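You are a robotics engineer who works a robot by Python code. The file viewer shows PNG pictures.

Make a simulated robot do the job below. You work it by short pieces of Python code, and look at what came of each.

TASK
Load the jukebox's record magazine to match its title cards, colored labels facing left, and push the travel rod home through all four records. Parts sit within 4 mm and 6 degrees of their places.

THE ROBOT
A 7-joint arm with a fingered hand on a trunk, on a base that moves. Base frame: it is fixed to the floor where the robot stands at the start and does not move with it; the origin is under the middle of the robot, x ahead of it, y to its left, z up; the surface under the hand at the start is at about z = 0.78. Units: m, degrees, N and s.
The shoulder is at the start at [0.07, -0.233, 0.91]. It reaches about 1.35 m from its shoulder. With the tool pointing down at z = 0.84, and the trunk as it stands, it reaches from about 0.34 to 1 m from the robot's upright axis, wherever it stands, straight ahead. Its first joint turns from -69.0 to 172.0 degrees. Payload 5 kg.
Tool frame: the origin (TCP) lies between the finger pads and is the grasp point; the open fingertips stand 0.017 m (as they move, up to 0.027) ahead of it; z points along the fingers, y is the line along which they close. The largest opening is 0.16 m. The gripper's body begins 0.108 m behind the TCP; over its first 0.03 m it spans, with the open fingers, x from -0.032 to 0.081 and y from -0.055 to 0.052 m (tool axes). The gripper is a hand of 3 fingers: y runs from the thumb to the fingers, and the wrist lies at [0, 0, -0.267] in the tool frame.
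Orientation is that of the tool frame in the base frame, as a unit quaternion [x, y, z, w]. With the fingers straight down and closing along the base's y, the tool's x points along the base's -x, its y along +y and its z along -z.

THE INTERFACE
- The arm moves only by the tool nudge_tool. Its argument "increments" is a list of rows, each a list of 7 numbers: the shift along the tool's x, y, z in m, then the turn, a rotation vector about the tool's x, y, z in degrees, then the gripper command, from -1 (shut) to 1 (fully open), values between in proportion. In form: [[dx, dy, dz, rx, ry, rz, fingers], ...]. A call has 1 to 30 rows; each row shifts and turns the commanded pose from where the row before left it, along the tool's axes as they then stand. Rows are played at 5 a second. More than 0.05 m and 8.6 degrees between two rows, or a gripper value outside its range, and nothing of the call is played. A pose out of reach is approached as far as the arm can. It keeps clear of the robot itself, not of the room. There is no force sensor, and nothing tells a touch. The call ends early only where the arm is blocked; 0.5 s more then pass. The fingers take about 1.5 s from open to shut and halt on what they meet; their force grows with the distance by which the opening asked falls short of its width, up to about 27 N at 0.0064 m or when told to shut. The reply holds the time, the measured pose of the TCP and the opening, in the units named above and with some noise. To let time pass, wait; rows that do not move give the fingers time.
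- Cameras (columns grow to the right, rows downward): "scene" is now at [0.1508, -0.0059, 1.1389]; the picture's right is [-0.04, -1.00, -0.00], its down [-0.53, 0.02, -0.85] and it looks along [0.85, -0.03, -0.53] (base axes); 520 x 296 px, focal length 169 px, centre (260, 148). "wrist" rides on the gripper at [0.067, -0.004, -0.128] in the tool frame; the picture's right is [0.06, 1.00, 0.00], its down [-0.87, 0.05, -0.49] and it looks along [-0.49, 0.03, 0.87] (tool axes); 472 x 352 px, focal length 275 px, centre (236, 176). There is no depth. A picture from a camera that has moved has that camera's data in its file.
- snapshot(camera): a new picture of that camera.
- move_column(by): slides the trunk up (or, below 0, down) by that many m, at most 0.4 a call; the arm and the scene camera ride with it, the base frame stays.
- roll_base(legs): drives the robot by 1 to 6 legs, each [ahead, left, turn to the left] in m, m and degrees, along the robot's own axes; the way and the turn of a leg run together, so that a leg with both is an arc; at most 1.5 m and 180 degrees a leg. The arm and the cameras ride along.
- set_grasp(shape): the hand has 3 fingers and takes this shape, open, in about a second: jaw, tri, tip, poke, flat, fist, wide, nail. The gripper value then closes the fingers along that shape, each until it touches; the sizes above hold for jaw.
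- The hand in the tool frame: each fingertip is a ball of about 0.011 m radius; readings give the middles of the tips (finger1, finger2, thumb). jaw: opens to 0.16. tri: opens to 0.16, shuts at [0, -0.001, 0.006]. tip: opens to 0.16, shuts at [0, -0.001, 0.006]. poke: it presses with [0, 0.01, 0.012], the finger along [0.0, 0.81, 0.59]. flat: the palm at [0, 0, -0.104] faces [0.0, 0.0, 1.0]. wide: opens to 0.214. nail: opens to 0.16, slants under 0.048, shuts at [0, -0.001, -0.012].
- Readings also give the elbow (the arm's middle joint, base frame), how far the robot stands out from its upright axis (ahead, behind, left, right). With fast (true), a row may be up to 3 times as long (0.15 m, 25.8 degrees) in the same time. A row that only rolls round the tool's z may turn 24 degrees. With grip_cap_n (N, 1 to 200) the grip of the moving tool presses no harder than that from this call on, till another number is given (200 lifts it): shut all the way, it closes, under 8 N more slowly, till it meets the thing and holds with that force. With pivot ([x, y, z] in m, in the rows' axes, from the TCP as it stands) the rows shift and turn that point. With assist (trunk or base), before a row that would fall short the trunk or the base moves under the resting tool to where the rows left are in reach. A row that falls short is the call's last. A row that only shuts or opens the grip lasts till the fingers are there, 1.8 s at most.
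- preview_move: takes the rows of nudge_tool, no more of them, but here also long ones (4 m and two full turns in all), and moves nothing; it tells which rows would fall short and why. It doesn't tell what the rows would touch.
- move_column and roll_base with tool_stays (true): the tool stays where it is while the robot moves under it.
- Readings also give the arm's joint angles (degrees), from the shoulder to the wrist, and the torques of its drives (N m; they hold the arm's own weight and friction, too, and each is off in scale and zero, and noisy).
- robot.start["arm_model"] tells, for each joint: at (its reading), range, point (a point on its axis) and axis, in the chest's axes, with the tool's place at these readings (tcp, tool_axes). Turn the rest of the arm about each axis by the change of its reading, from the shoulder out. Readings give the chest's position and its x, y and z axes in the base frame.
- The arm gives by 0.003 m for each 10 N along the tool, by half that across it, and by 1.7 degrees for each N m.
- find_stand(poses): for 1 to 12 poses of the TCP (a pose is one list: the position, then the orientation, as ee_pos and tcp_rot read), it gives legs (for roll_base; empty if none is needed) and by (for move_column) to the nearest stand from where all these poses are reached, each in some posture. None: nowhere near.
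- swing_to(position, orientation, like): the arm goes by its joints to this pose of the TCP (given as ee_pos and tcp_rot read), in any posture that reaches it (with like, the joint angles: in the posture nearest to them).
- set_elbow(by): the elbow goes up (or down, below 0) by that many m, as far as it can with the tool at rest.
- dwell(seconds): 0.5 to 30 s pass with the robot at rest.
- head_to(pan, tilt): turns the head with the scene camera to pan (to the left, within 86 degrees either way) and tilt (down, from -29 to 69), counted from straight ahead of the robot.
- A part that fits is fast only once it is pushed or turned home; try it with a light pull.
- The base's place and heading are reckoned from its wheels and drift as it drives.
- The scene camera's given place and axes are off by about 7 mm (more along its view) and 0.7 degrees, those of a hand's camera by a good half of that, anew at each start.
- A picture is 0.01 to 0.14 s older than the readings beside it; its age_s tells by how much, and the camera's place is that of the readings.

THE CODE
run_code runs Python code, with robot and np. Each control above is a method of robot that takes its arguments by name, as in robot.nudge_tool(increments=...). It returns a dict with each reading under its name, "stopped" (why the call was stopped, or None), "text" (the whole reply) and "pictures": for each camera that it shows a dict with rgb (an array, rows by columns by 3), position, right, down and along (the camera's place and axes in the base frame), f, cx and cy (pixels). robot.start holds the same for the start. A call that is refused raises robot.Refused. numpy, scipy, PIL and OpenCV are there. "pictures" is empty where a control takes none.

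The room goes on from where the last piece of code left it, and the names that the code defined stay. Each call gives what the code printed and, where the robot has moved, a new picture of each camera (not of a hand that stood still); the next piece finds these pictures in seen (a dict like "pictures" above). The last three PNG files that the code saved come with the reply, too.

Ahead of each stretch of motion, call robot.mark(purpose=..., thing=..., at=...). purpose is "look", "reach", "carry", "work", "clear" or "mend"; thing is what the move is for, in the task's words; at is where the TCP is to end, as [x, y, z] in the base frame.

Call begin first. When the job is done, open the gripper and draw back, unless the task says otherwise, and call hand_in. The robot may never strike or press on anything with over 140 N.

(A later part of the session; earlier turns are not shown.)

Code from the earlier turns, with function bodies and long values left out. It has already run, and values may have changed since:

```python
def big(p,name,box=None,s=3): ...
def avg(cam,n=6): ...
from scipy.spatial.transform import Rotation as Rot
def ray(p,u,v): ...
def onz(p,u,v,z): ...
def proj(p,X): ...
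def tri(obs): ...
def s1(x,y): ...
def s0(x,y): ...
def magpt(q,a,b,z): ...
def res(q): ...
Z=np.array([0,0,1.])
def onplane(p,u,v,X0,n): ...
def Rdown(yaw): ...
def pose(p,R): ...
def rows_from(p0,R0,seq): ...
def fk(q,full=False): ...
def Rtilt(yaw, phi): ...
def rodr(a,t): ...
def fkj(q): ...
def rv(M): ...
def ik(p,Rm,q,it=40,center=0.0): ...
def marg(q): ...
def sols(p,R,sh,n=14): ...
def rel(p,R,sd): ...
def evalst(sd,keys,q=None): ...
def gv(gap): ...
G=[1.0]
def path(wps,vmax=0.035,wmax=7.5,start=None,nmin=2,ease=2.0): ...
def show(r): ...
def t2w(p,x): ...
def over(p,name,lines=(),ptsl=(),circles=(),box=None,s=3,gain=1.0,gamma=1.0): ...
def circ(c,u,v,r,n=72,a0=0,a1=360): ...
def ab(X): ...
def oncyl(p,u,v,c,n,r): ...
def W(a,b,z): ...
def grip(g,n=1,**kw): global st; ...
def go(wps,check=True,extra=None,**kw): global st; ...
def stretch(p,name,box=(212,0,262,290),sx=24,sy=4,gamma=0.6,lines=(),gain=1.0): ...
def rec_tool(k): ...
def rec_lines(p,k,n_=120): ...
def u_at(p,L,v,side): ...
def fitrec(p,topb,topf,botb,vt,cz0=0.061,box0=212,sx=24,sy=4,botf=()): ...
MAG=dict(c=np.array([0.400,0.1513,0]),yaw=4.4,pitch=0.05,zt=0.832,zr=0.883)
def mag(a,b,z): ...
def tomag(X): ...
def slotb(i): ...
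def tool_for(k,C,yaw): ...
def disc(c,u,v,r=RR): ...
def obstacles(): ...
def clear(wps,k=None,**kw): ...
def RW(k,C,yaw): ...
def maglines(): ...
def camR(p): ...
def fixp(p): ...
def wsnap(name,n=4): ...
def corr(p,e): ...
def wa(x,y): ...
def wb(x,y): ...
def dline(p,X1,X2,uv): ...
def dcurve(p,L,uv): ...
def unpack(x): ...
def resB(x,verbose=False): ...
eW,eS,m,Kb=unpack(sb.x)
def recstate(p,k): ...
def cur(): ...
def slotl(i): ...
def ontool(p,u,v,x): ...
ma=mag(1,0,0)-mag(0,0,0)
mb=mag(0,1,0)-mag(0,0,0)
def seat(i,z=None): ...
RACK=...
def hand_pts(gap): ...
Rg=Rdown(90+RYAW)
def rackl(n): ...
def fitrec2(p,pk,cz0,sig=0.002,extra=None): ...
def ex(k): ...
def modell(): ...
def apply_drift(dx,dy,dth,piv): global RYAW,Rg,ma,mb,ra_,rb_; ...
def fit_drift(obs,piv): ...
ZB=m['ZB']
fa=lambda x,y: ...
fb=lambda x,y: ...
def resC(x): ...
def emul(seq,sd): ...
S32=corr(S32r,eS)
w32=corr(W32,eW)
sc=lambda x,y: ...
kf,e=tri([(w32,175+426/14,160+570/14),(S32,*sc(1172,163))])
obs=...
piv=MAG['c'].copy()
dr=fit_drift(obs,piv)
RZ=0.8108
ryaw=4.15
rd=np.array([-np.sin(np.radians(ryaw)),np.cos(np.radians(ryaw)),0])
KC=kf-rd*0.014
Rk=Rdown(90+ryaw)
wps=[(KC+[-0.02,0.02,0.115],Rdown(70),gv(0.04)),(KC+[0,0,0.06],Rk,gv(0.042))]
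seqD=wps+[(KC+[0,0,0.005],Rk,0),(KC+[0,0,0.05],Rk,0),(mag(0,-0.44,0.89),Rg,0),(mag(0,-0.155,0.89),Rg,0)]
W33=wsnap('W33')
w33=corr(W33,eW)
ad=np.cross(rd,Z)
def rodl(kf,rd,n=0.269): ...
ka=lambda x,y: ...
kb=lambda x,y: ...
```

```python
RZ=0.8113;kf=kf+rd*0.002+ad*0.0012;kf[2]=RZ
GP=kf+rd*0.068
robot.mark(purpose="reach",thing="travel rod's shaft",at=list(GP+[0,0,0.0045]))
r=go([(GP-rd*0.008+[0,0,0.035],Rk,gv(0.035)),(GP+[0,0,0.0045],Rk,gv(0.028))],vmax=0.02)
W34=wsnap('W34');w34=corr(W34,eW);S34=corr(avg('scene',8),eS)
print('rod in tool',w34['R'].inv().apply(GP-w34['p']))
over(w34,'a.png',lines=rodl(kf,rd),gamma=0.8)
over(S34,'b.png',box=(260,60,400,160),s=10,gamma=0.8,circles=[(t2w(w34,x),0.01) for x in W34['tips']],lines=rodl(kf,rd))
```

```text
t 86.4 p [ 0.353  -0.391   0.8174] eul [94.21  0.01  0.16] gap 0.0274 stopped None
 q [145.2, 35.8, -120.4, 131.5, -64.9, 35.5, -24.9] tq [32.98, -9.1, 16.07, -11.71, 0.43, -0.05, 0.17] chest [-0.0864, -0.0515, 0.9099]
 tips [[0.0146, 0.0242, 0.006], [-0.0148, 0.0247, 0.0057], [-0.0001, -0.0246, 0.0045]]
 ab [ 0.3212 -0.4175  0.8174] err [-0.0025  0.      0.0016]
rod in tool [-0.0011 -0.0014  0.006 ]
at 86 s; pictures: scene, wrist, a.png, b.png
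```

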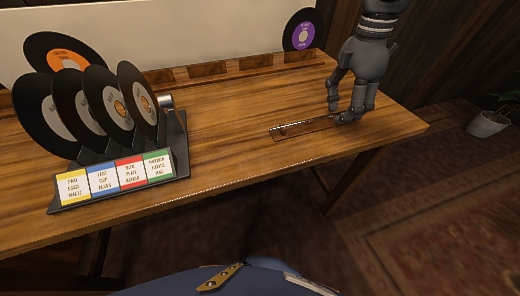

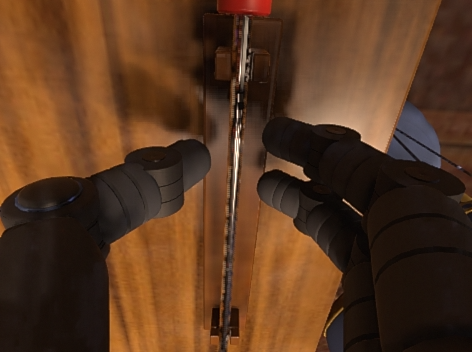

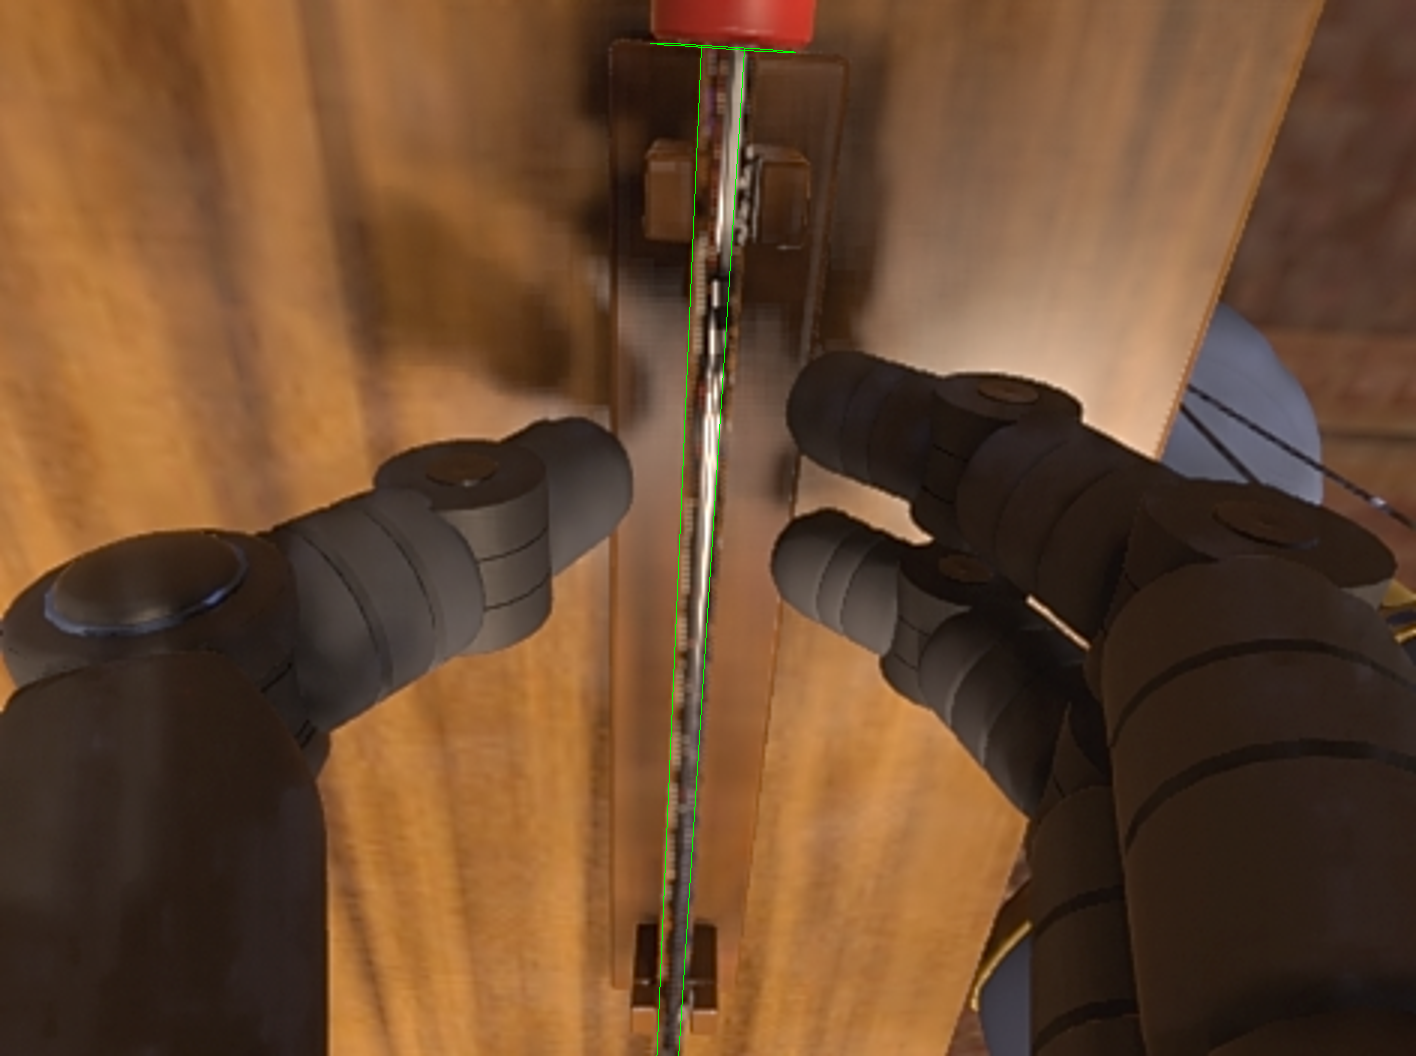

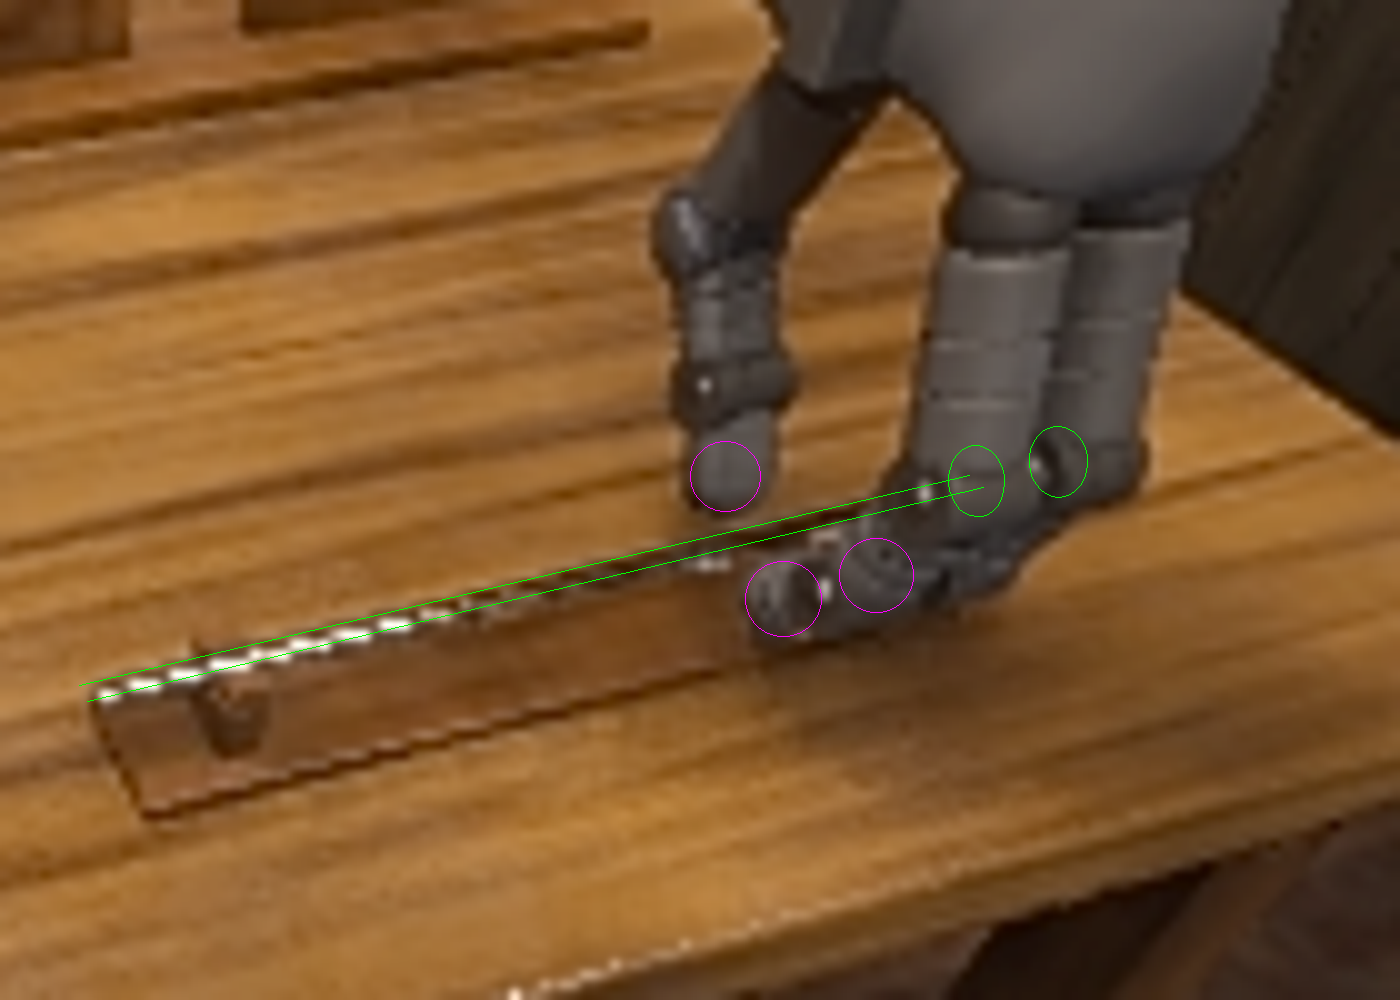

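```python
r=robot.nudge_tool(increments=[[0,-0.0005,0.0017,0,0,0,gv(0.028)],[0,0,0,0,0,0,-1]],grip_cap_n=200);st=r;G[0]=-1;show(r)
W35=wsnap('W35');w35=corr(W35,eW);S35=corr(avg('scene',8),eS)
print('rod in tool',w35['R'].inv().apply(GP-w35['p']))
over(w35,'a.png',lines=rodl(kf,rd),gamma=0.8)
over(S35,'b.png',box=(260,60,400,160),s=10,gamma=0.8,lines=rodl(kf,rd))
```

```text
t 87.9 p [ 0.3527 -0.3915  0.8143] eul [94.21  0.01  0.32] gap 0.003 stopped None
 q [145.0, 35.8, -120.4, 131.5, -64.8, 35.3, -24.9] tq [34.24, -9.33, 16.18, -13.23, 0.73, -0.93, 0.11] chest [-0.0865, -0.0516, 0.9099]
 tips [[0.0158, 0.0111, 0.0065], [-0.0151, 0.0108, 0.0055], [0.0005, -0.0131, 0.0039]]
rod in tool [-0.0017 -0.0011  0.0025]
at 88 s; pictures: scene, wrist, a.png, b.png
```

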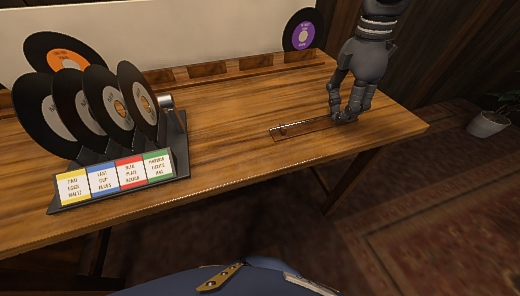

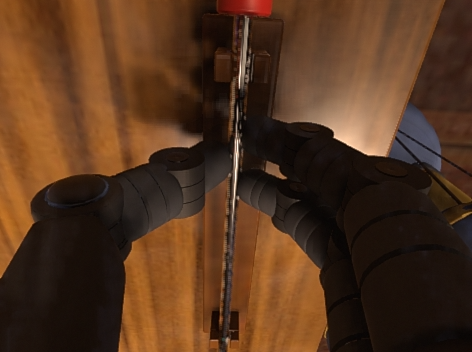

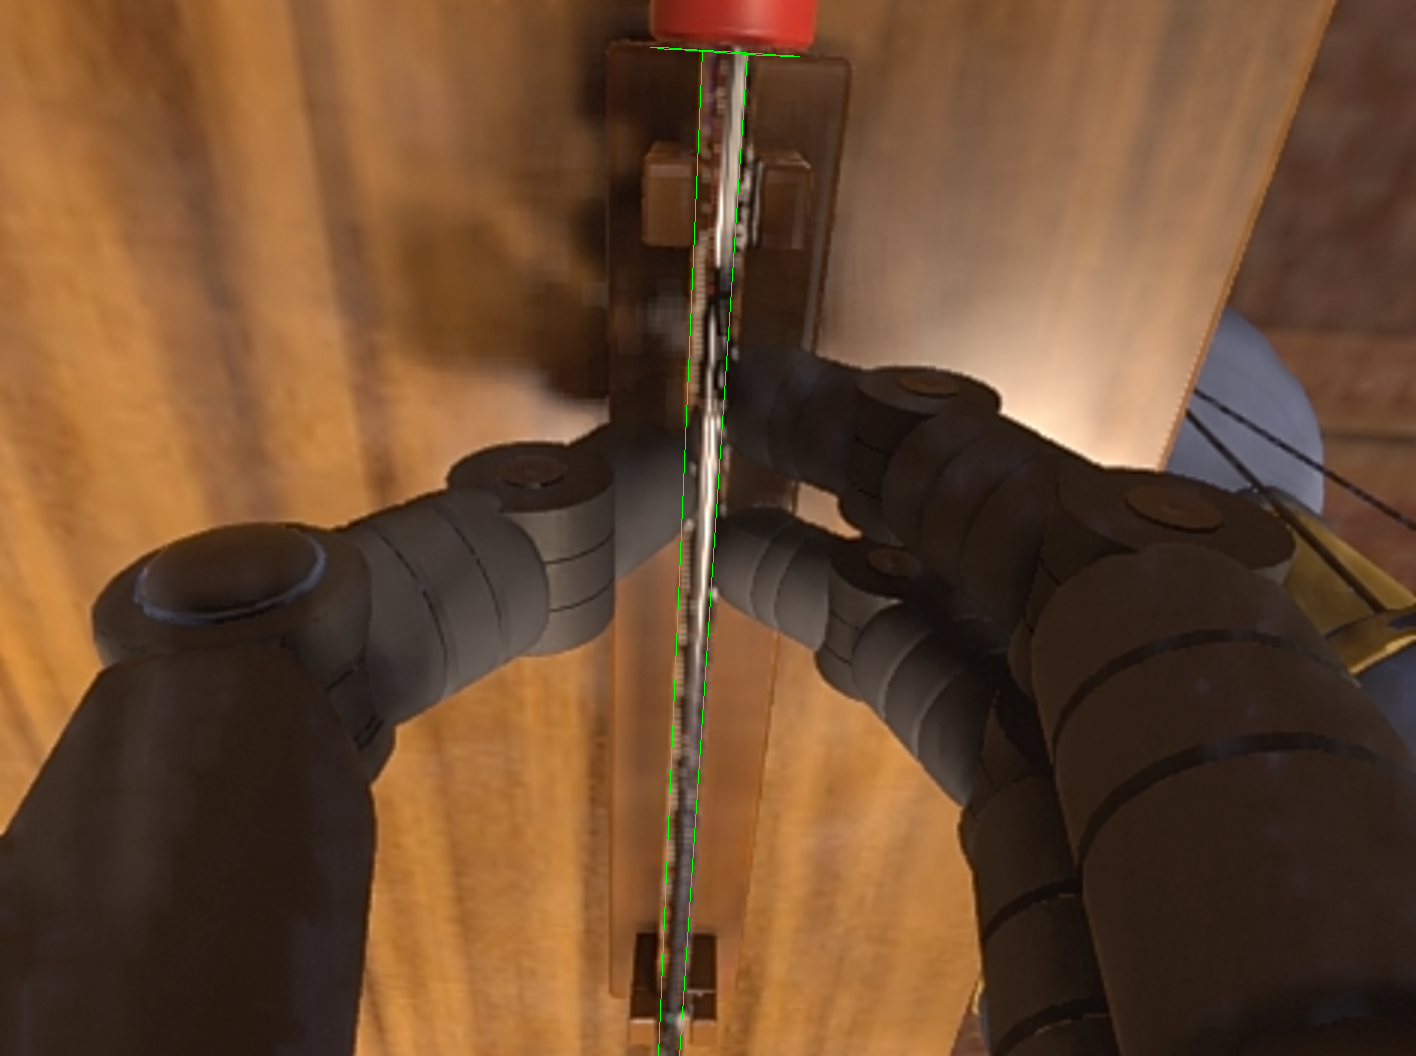

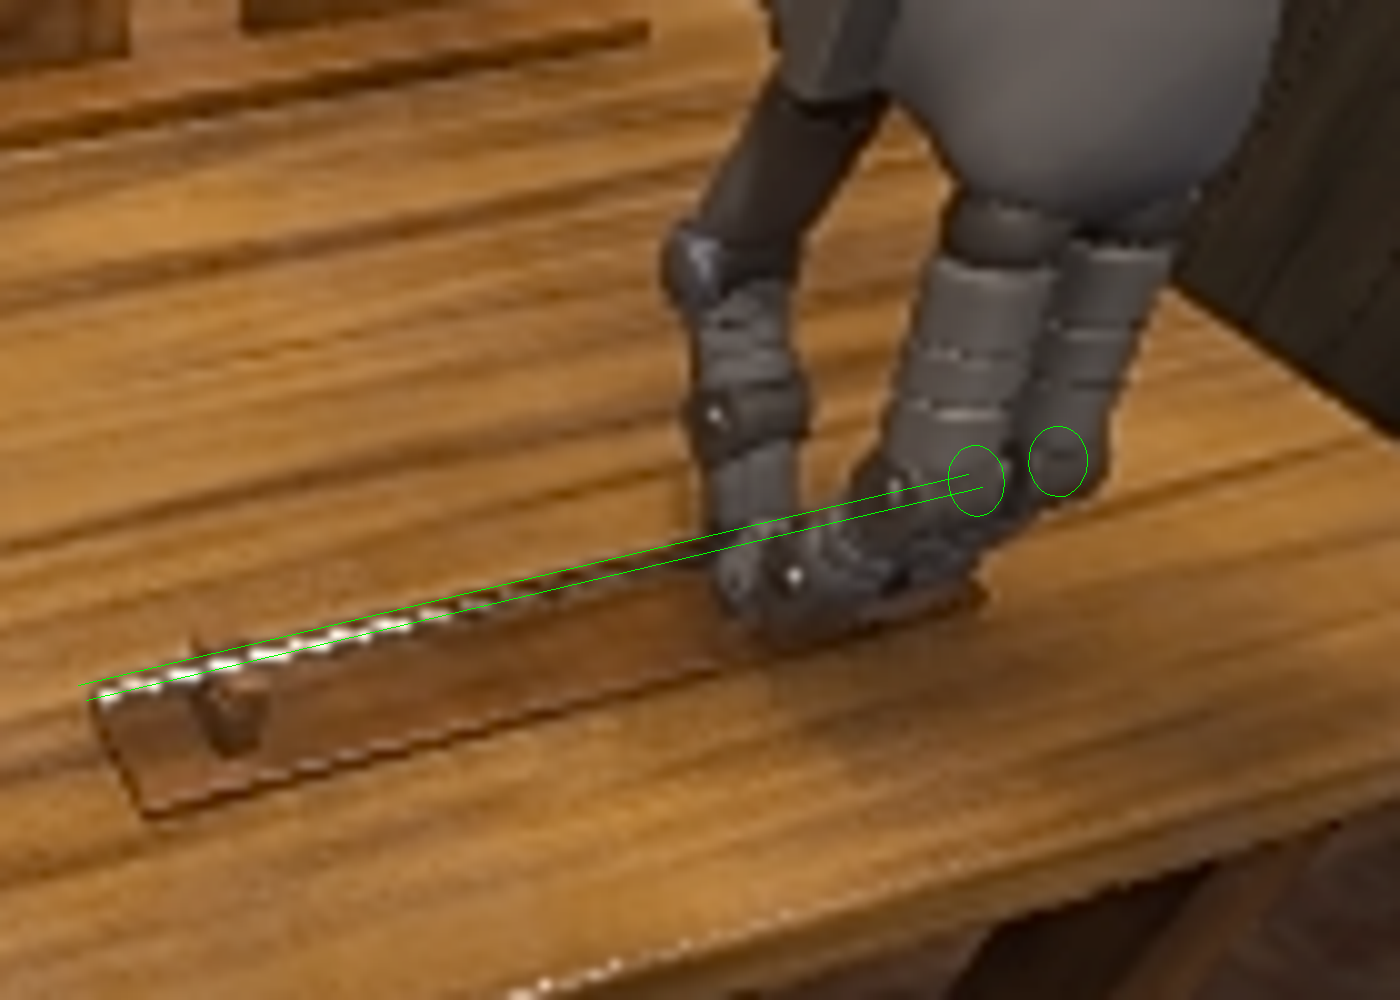

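```python
KF_t=w35['R'].inv().apply(kf-w35['p']);RD_t=w35['R'].inv().apply(rd);print(KF_t,RD_t)
robot.mark(purpose="carry",thing="travel rod to the magazine's right guide ring",at=list(mag(0,-0.345,0.888)))
p,R=cur()
r=go([(p+[0,0,0.035],R,-1)],vmax=0.012)
W36=wsnap('W36');w36=corr(W36,eW);S36=corr(avg('scene',8),eS)
def held(p): return t2w(p,KF_t),p['R'].apply(RD_t)
over(w36,'a.png',lines=rodl(*held(w36)),gamma=0.8)
over(S36,'b.png',box=(260,50,400,150),s=10,gamma=0.8,lines=rodl(*held(w36)))
```

```text
[ 0.0663 -0.0012  0.0023] [-1.      0.0004  0.0022]
t 89.2 p [ 0.3537 -0.3914  0.8503] eul [94.21 -0.07  0.25] gap 0.0029 stopped None
 q [147.7, 35.7, -119.7, 129.7, -66.3, 39.0, -26.5] tq [31.7, -9.52, 15.85, -13.27, 0.17, 0.09, 0.02] chest [-0.0863, -0.0525, 0.9087]
 tips [[0.015, 0.0109, 0.0057], [-0.0151, 0.0108, 0.0055], [0.0005, -0.0131, 0.0039]]
 ab [ 0.3219 -0.4179  0.8503] err [-0.0008  0.0014  0.0015]
at 89 s; pictures: scene, wrist, a.png, b.png
```

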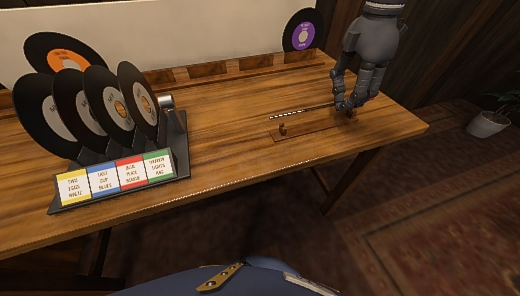

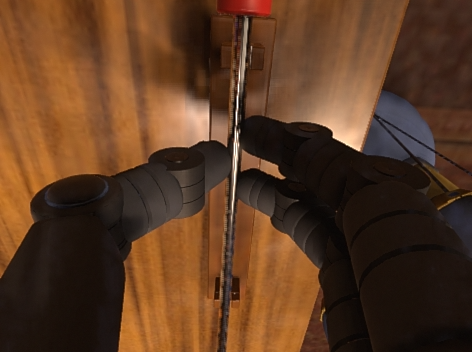

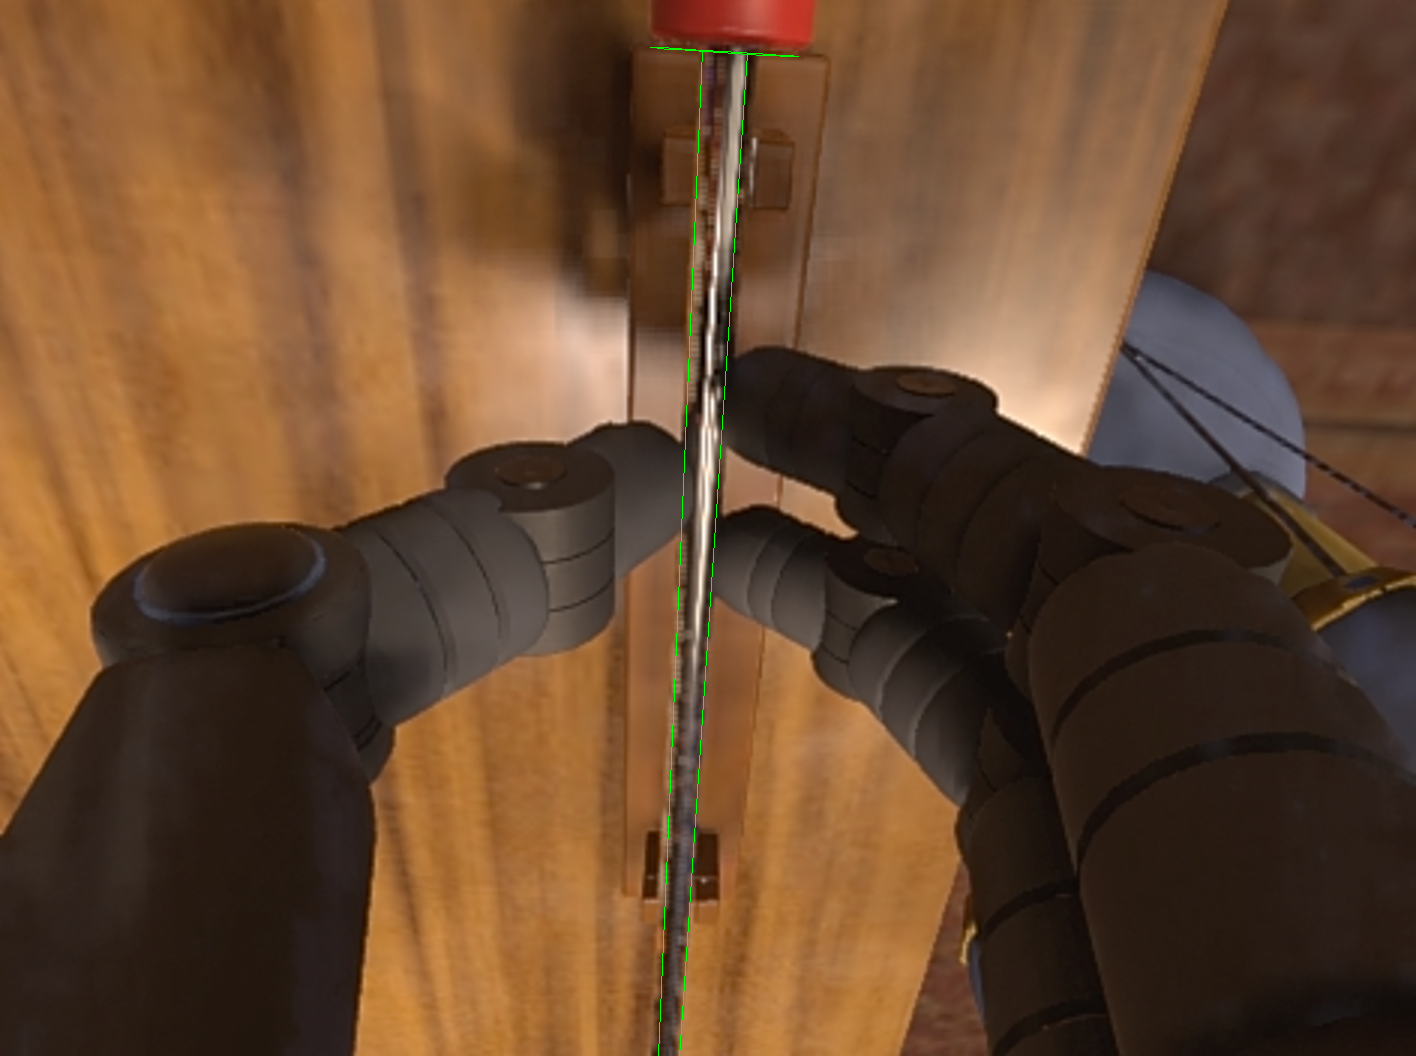

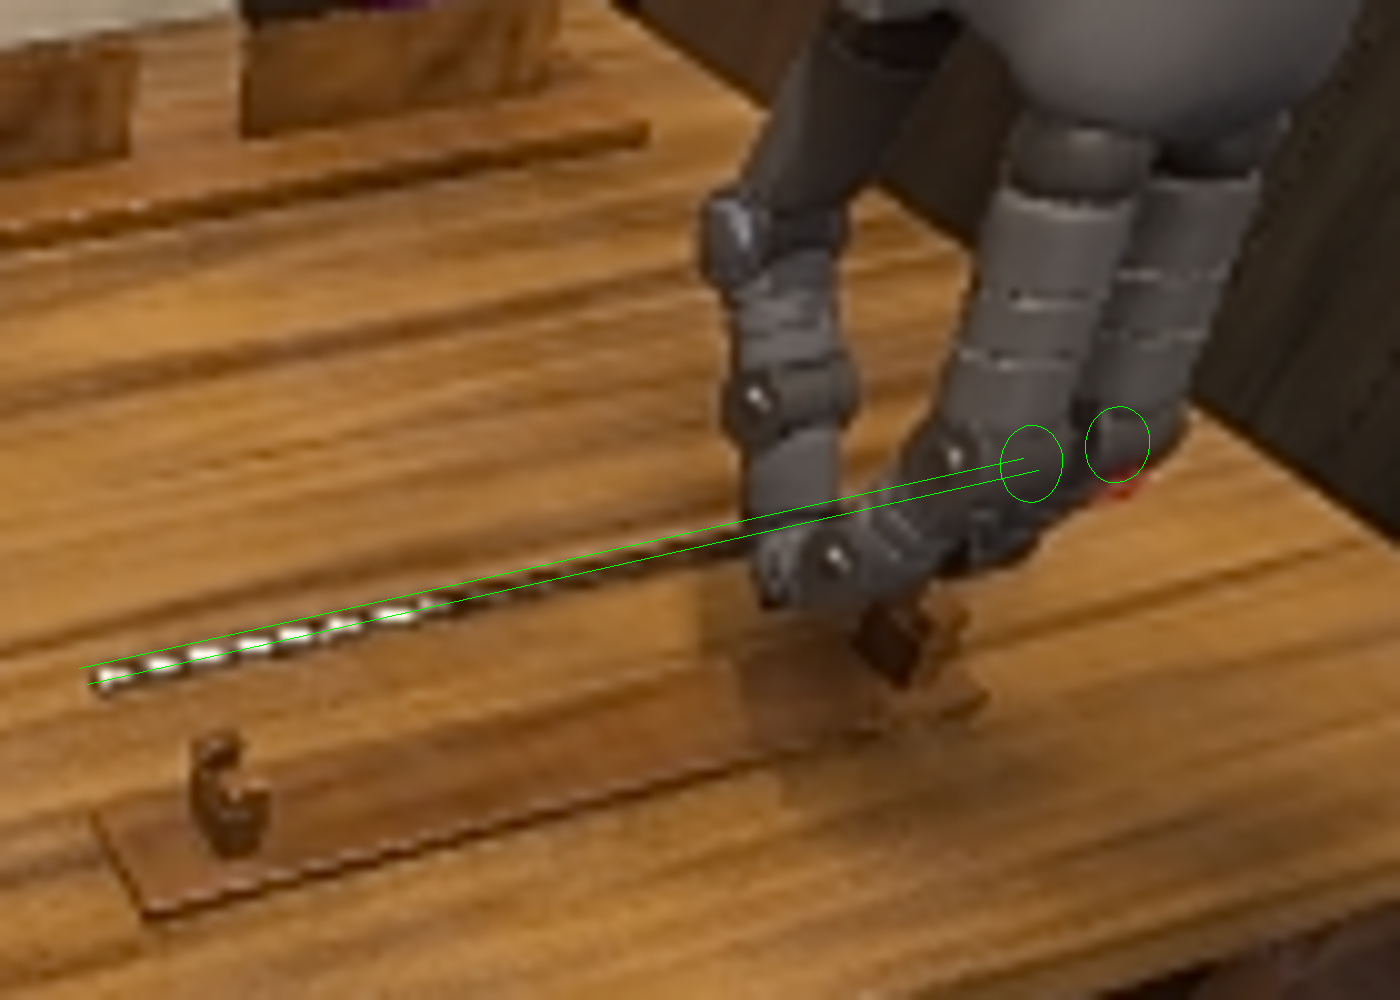

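```python
RL=0.267;KF_t=KF_t+[0,0,0.001]
def rodpose(btip,da=0,dz=0,pitch=0,yaw=0):
    # tool pose that puts the tip at mag(da,btip,zr+dz), the rod along the magazine's b
    e1=-RD_t/np.linalg.norm(RD_t);e3=np.array([0,0,1.])-e1*e1[2];e3/=np.linalg.norm(e3);Rr_=Rot.from_matrix(np.c_[e1,np.cross(e3,e1),e3])
    R=Rdown(90+MAG['yaw']+yaw)*Rot.from_euler('y',-pitch,degrees=True)*Rr_.inv()
    return mag(da,btip,MAG['zr']+dz)-R.apply(KF_t+RD_t*RL),R,-1
def rodstate(p):
    k,d=held(p);print('knob face',tomag(k),'tip',tomag(k+d*RL))
rodstate(w36)
r=go([rodpose(-0.185,-0.01,-0.003),rodpose(-0.1435)],vmax=0.02)
W37=wsnap('W37');w37=corr(W37,eW);S37=corr(avg('scene',8),eS)
rodstate(w37)
def rodl(kf,rd,n=None):
    n=n or RL;u=np.cross(rd,Z);u/=np.linalg.norm(u);v=np.cross(u,rd)
    return [[kf+u*0.004,kf+rd*n+u*0.004],[kf-u*0.004,kf+rd*n-u*0.004],circ(kf,u,v,0.011,30),circ(kf-rd*0.0265,u,v,0.011,30)]
def ringl(): return [circ(mag(0,b,MAG['zr']),ma,Z,0.015,40) for b in(-0.1315,-0.1035)]
over(w37,'a.png',lines=rodl(*held(w37)),gamma=0.8)
k_,d_=held(w37)
over(S37,'b.png',box=(145,70,285,130),s=10,gamma=0.8,lines=[[k_,k_+d_*RL]]+ringl())
over(S37,'c.png',box=(150,85,210,120),s=22,gamma=0.8)
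```

```text
knob face [-0.0915 -0.5986  0.8483] tip [-0.0903 -0.3316  0.8485]
t 92.2 p [ 0.4304 -0.1958  0.8872] eul [94.21  0.01  0.16] gap 0.0029 stopped None
 q [143.6, 16.5, -108.5, 118.8, -61.4, 43.5, -11.5] tq [35.64, 1.11, 14.98, -14.61, 0.29, -0.04, 0.19] chest [-0.0858, -0.0505, 0.9103]
 tips [[0.015, 0.0109, 0.0057], [-0.0151, 0.0108, 0.0055], [0.0005, -0.0131, 0.0039]]
 ab [ 0.4137 -0.229   0.8872] err [-0.001   0.0014 -0.0014]
knob face [-0.0002 -0.4101  0.8822] tip [ 0.001  -0.1431  0.8818]
at 92 s; pictures: scene, wrist, a.png, b.png, c.png
```

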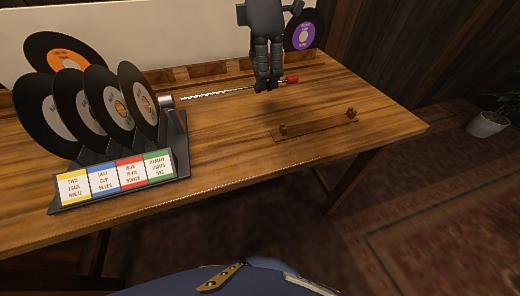

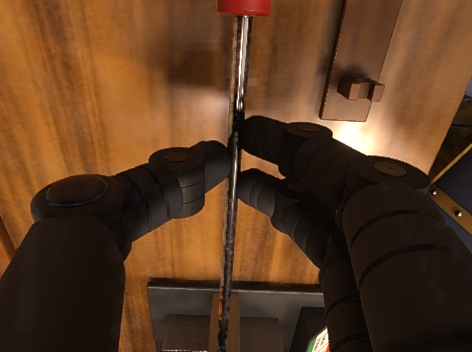

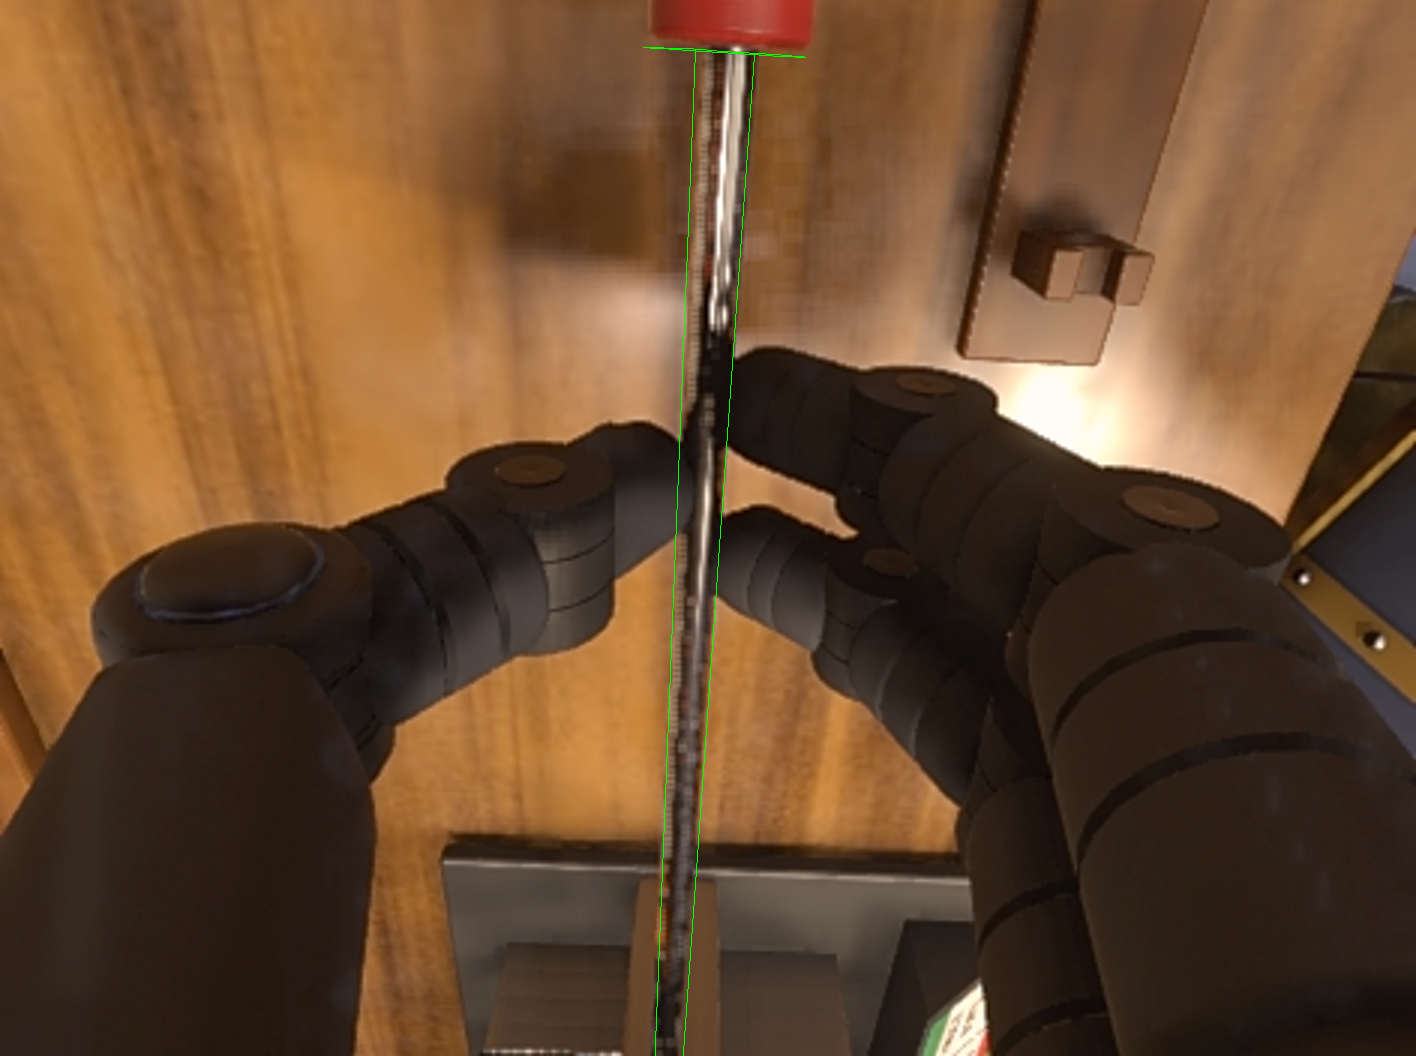

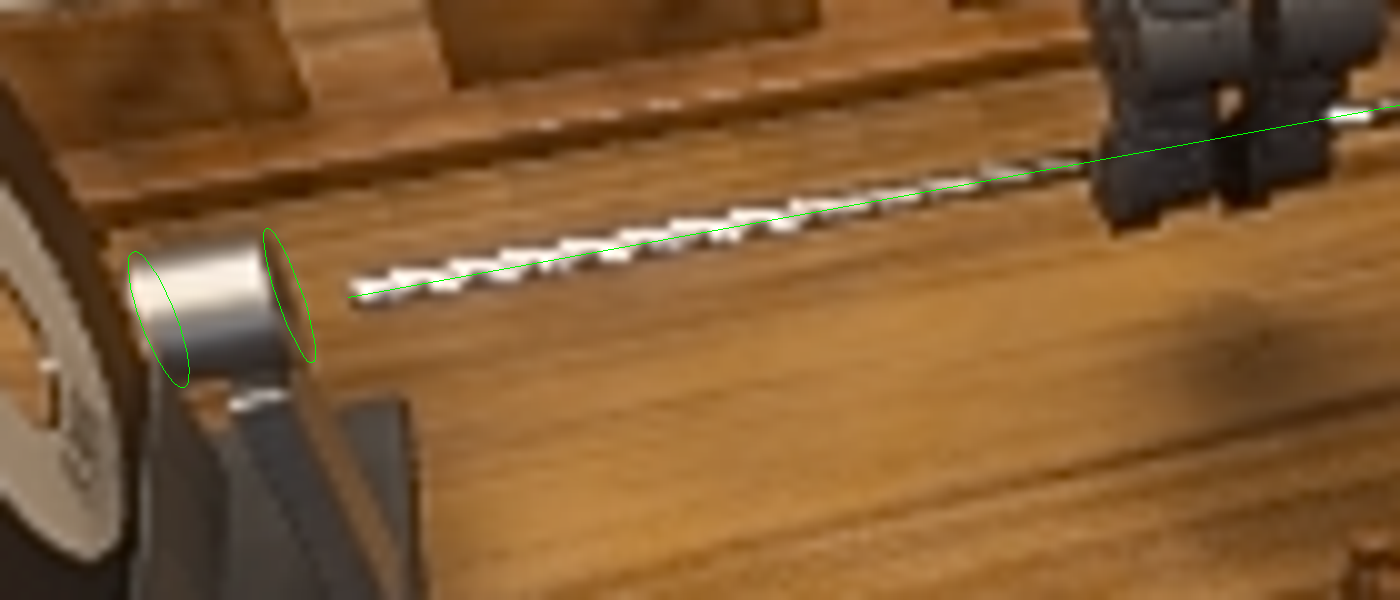

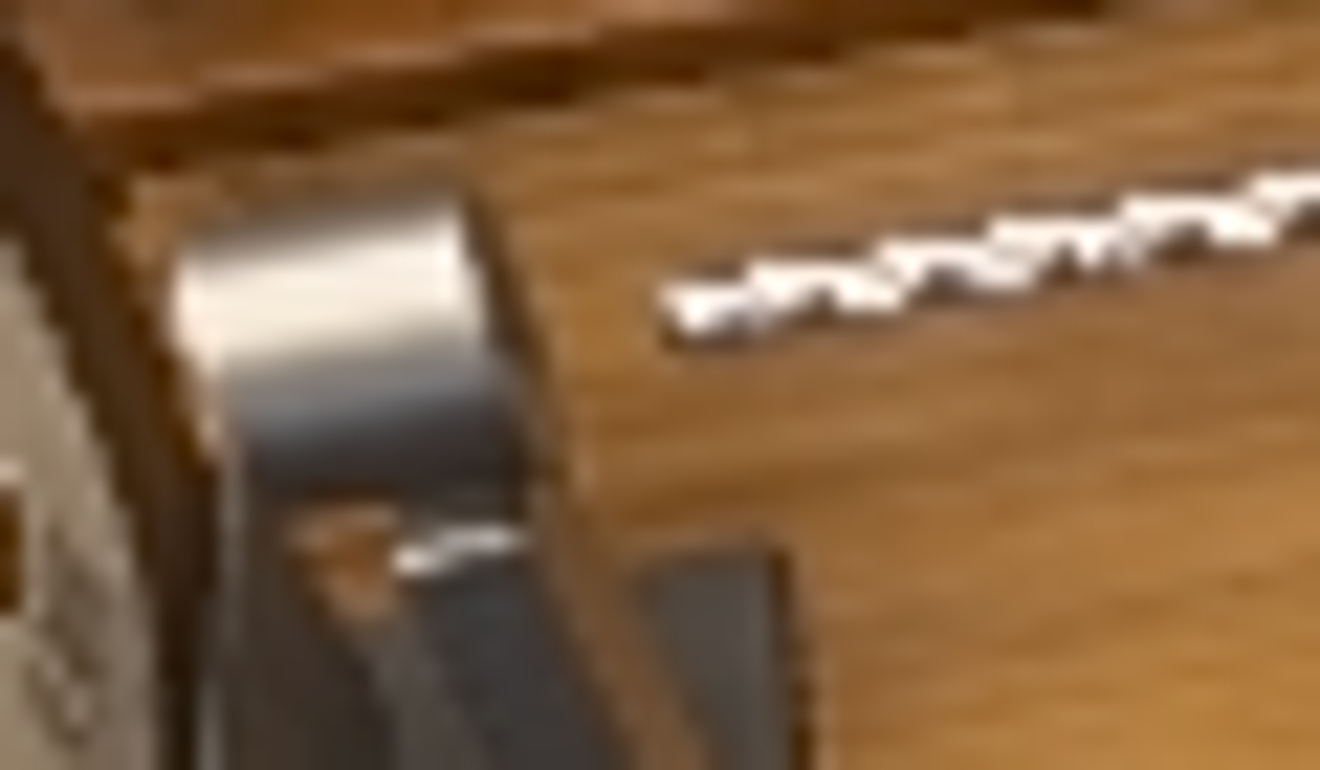

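```python
for uv in[(677.5/3,900/3),(673.5/3,1054/3),(637/3,900/3),(718/3,900/3)]:
    print(tomag(onplane(w37,*uv,mag(0,-0.125,0),mb)))
print('plate corner',tomag(onz(w37,443/3,855/3,ZB)),m['PL'],-m['PW'])
print('wall base',tomag(onz(w37,507/3,944/3,ZB)),tomag(onz(w37,837/3,955/3,ZB)))
over(w37,'a.png',box=(140,270,320,352),s=8,gamma=0.6,lines=[[mag(s,-0.125,ZB),mag(s,-0.125,0.87)] for s in(-0.018,0,0.018)])
```

```text
[-0.0003 -0.125   0.8037]
[-0.0008 -0.125   0.8608]
[ 0.0154 -0.125   0.8043]
[-0.016  -0.125   0.8031]
plate corner [ 0.0926 -0.1326  0.7926] 0.09250526604773472 -0.12913411830587124
wall base [ 0.0714 -0.0773  0.7926] [-0.0703 -0.0767  0.7926]
at 92 s; pictures: a.png
```

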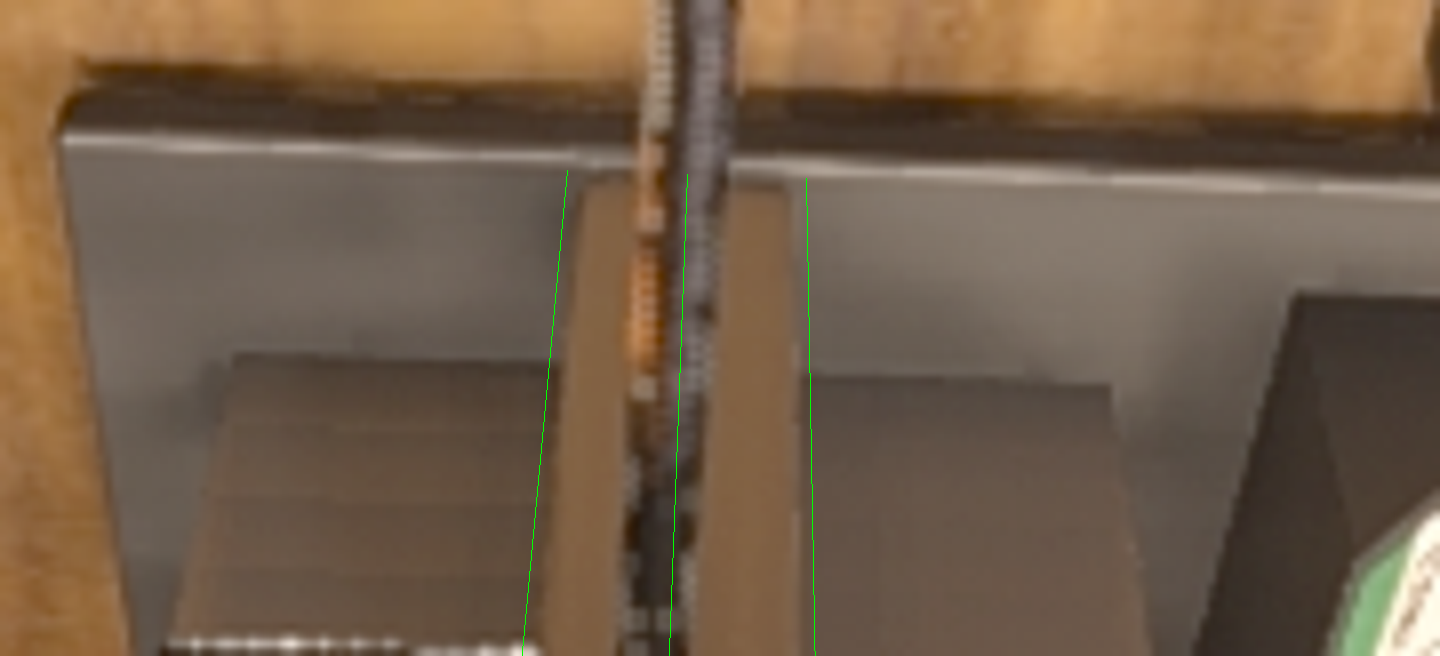

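```python
robot.mark(purpose="work",thing="travel rod through the guide ring and the records",at=list(rodpose(0.04)[0]))
r=go([rodpose(-0.134,-0.0005,-0.0003),rodpose(-0.088,-0.0005,-0.0003)],vmax=0.009)
W38=wsnap('W38');w38=corr(W38,eW);S38=corr(avg('scene',8),eS)
rodstate(w38)
over(w38,'a.png',lines=rodl(*held(w38))+ringl(),gamma=0.7)
k_,d_=held(w38)
over(S38,'b.png',box=(135,70,285,130),s=10,gamma=0.8,lines=[[k_,k_+d_*RL]])
over(S38,'c.png',box=(140,85,200,120),s=22,gamma=0.7)
```

```text
t 94.4 p [ 0.4259 -0.1418  0.8904] eul [94.62  0.01  0.16] gap 0.0029 stopped None
 q [143.3, 12.5, -105.1, 117.8, -60.3, 44.1, -6.8] tq [35.02, 2.9, 15.07, -14.93, 0.3, 0.21, 0.02] chest [-0.0858, -0.0502, 0.9106]
 tips [[0.015, 0.0109, 0.0057], [-0.0151, 0.0108, 0.0055], [0.0005, -0.0131, 0.0039]]
 ab [ 0.4135 -0.1748  0.8904] err [-0.0006  0.0001  0.0021]
knob face [-0.0006 -0.3556  0.8862] tip [-0.0015 -0.0886  0.8867]
at 94 s; pictures: scene, wrist, a.png, b.png, c.png
```

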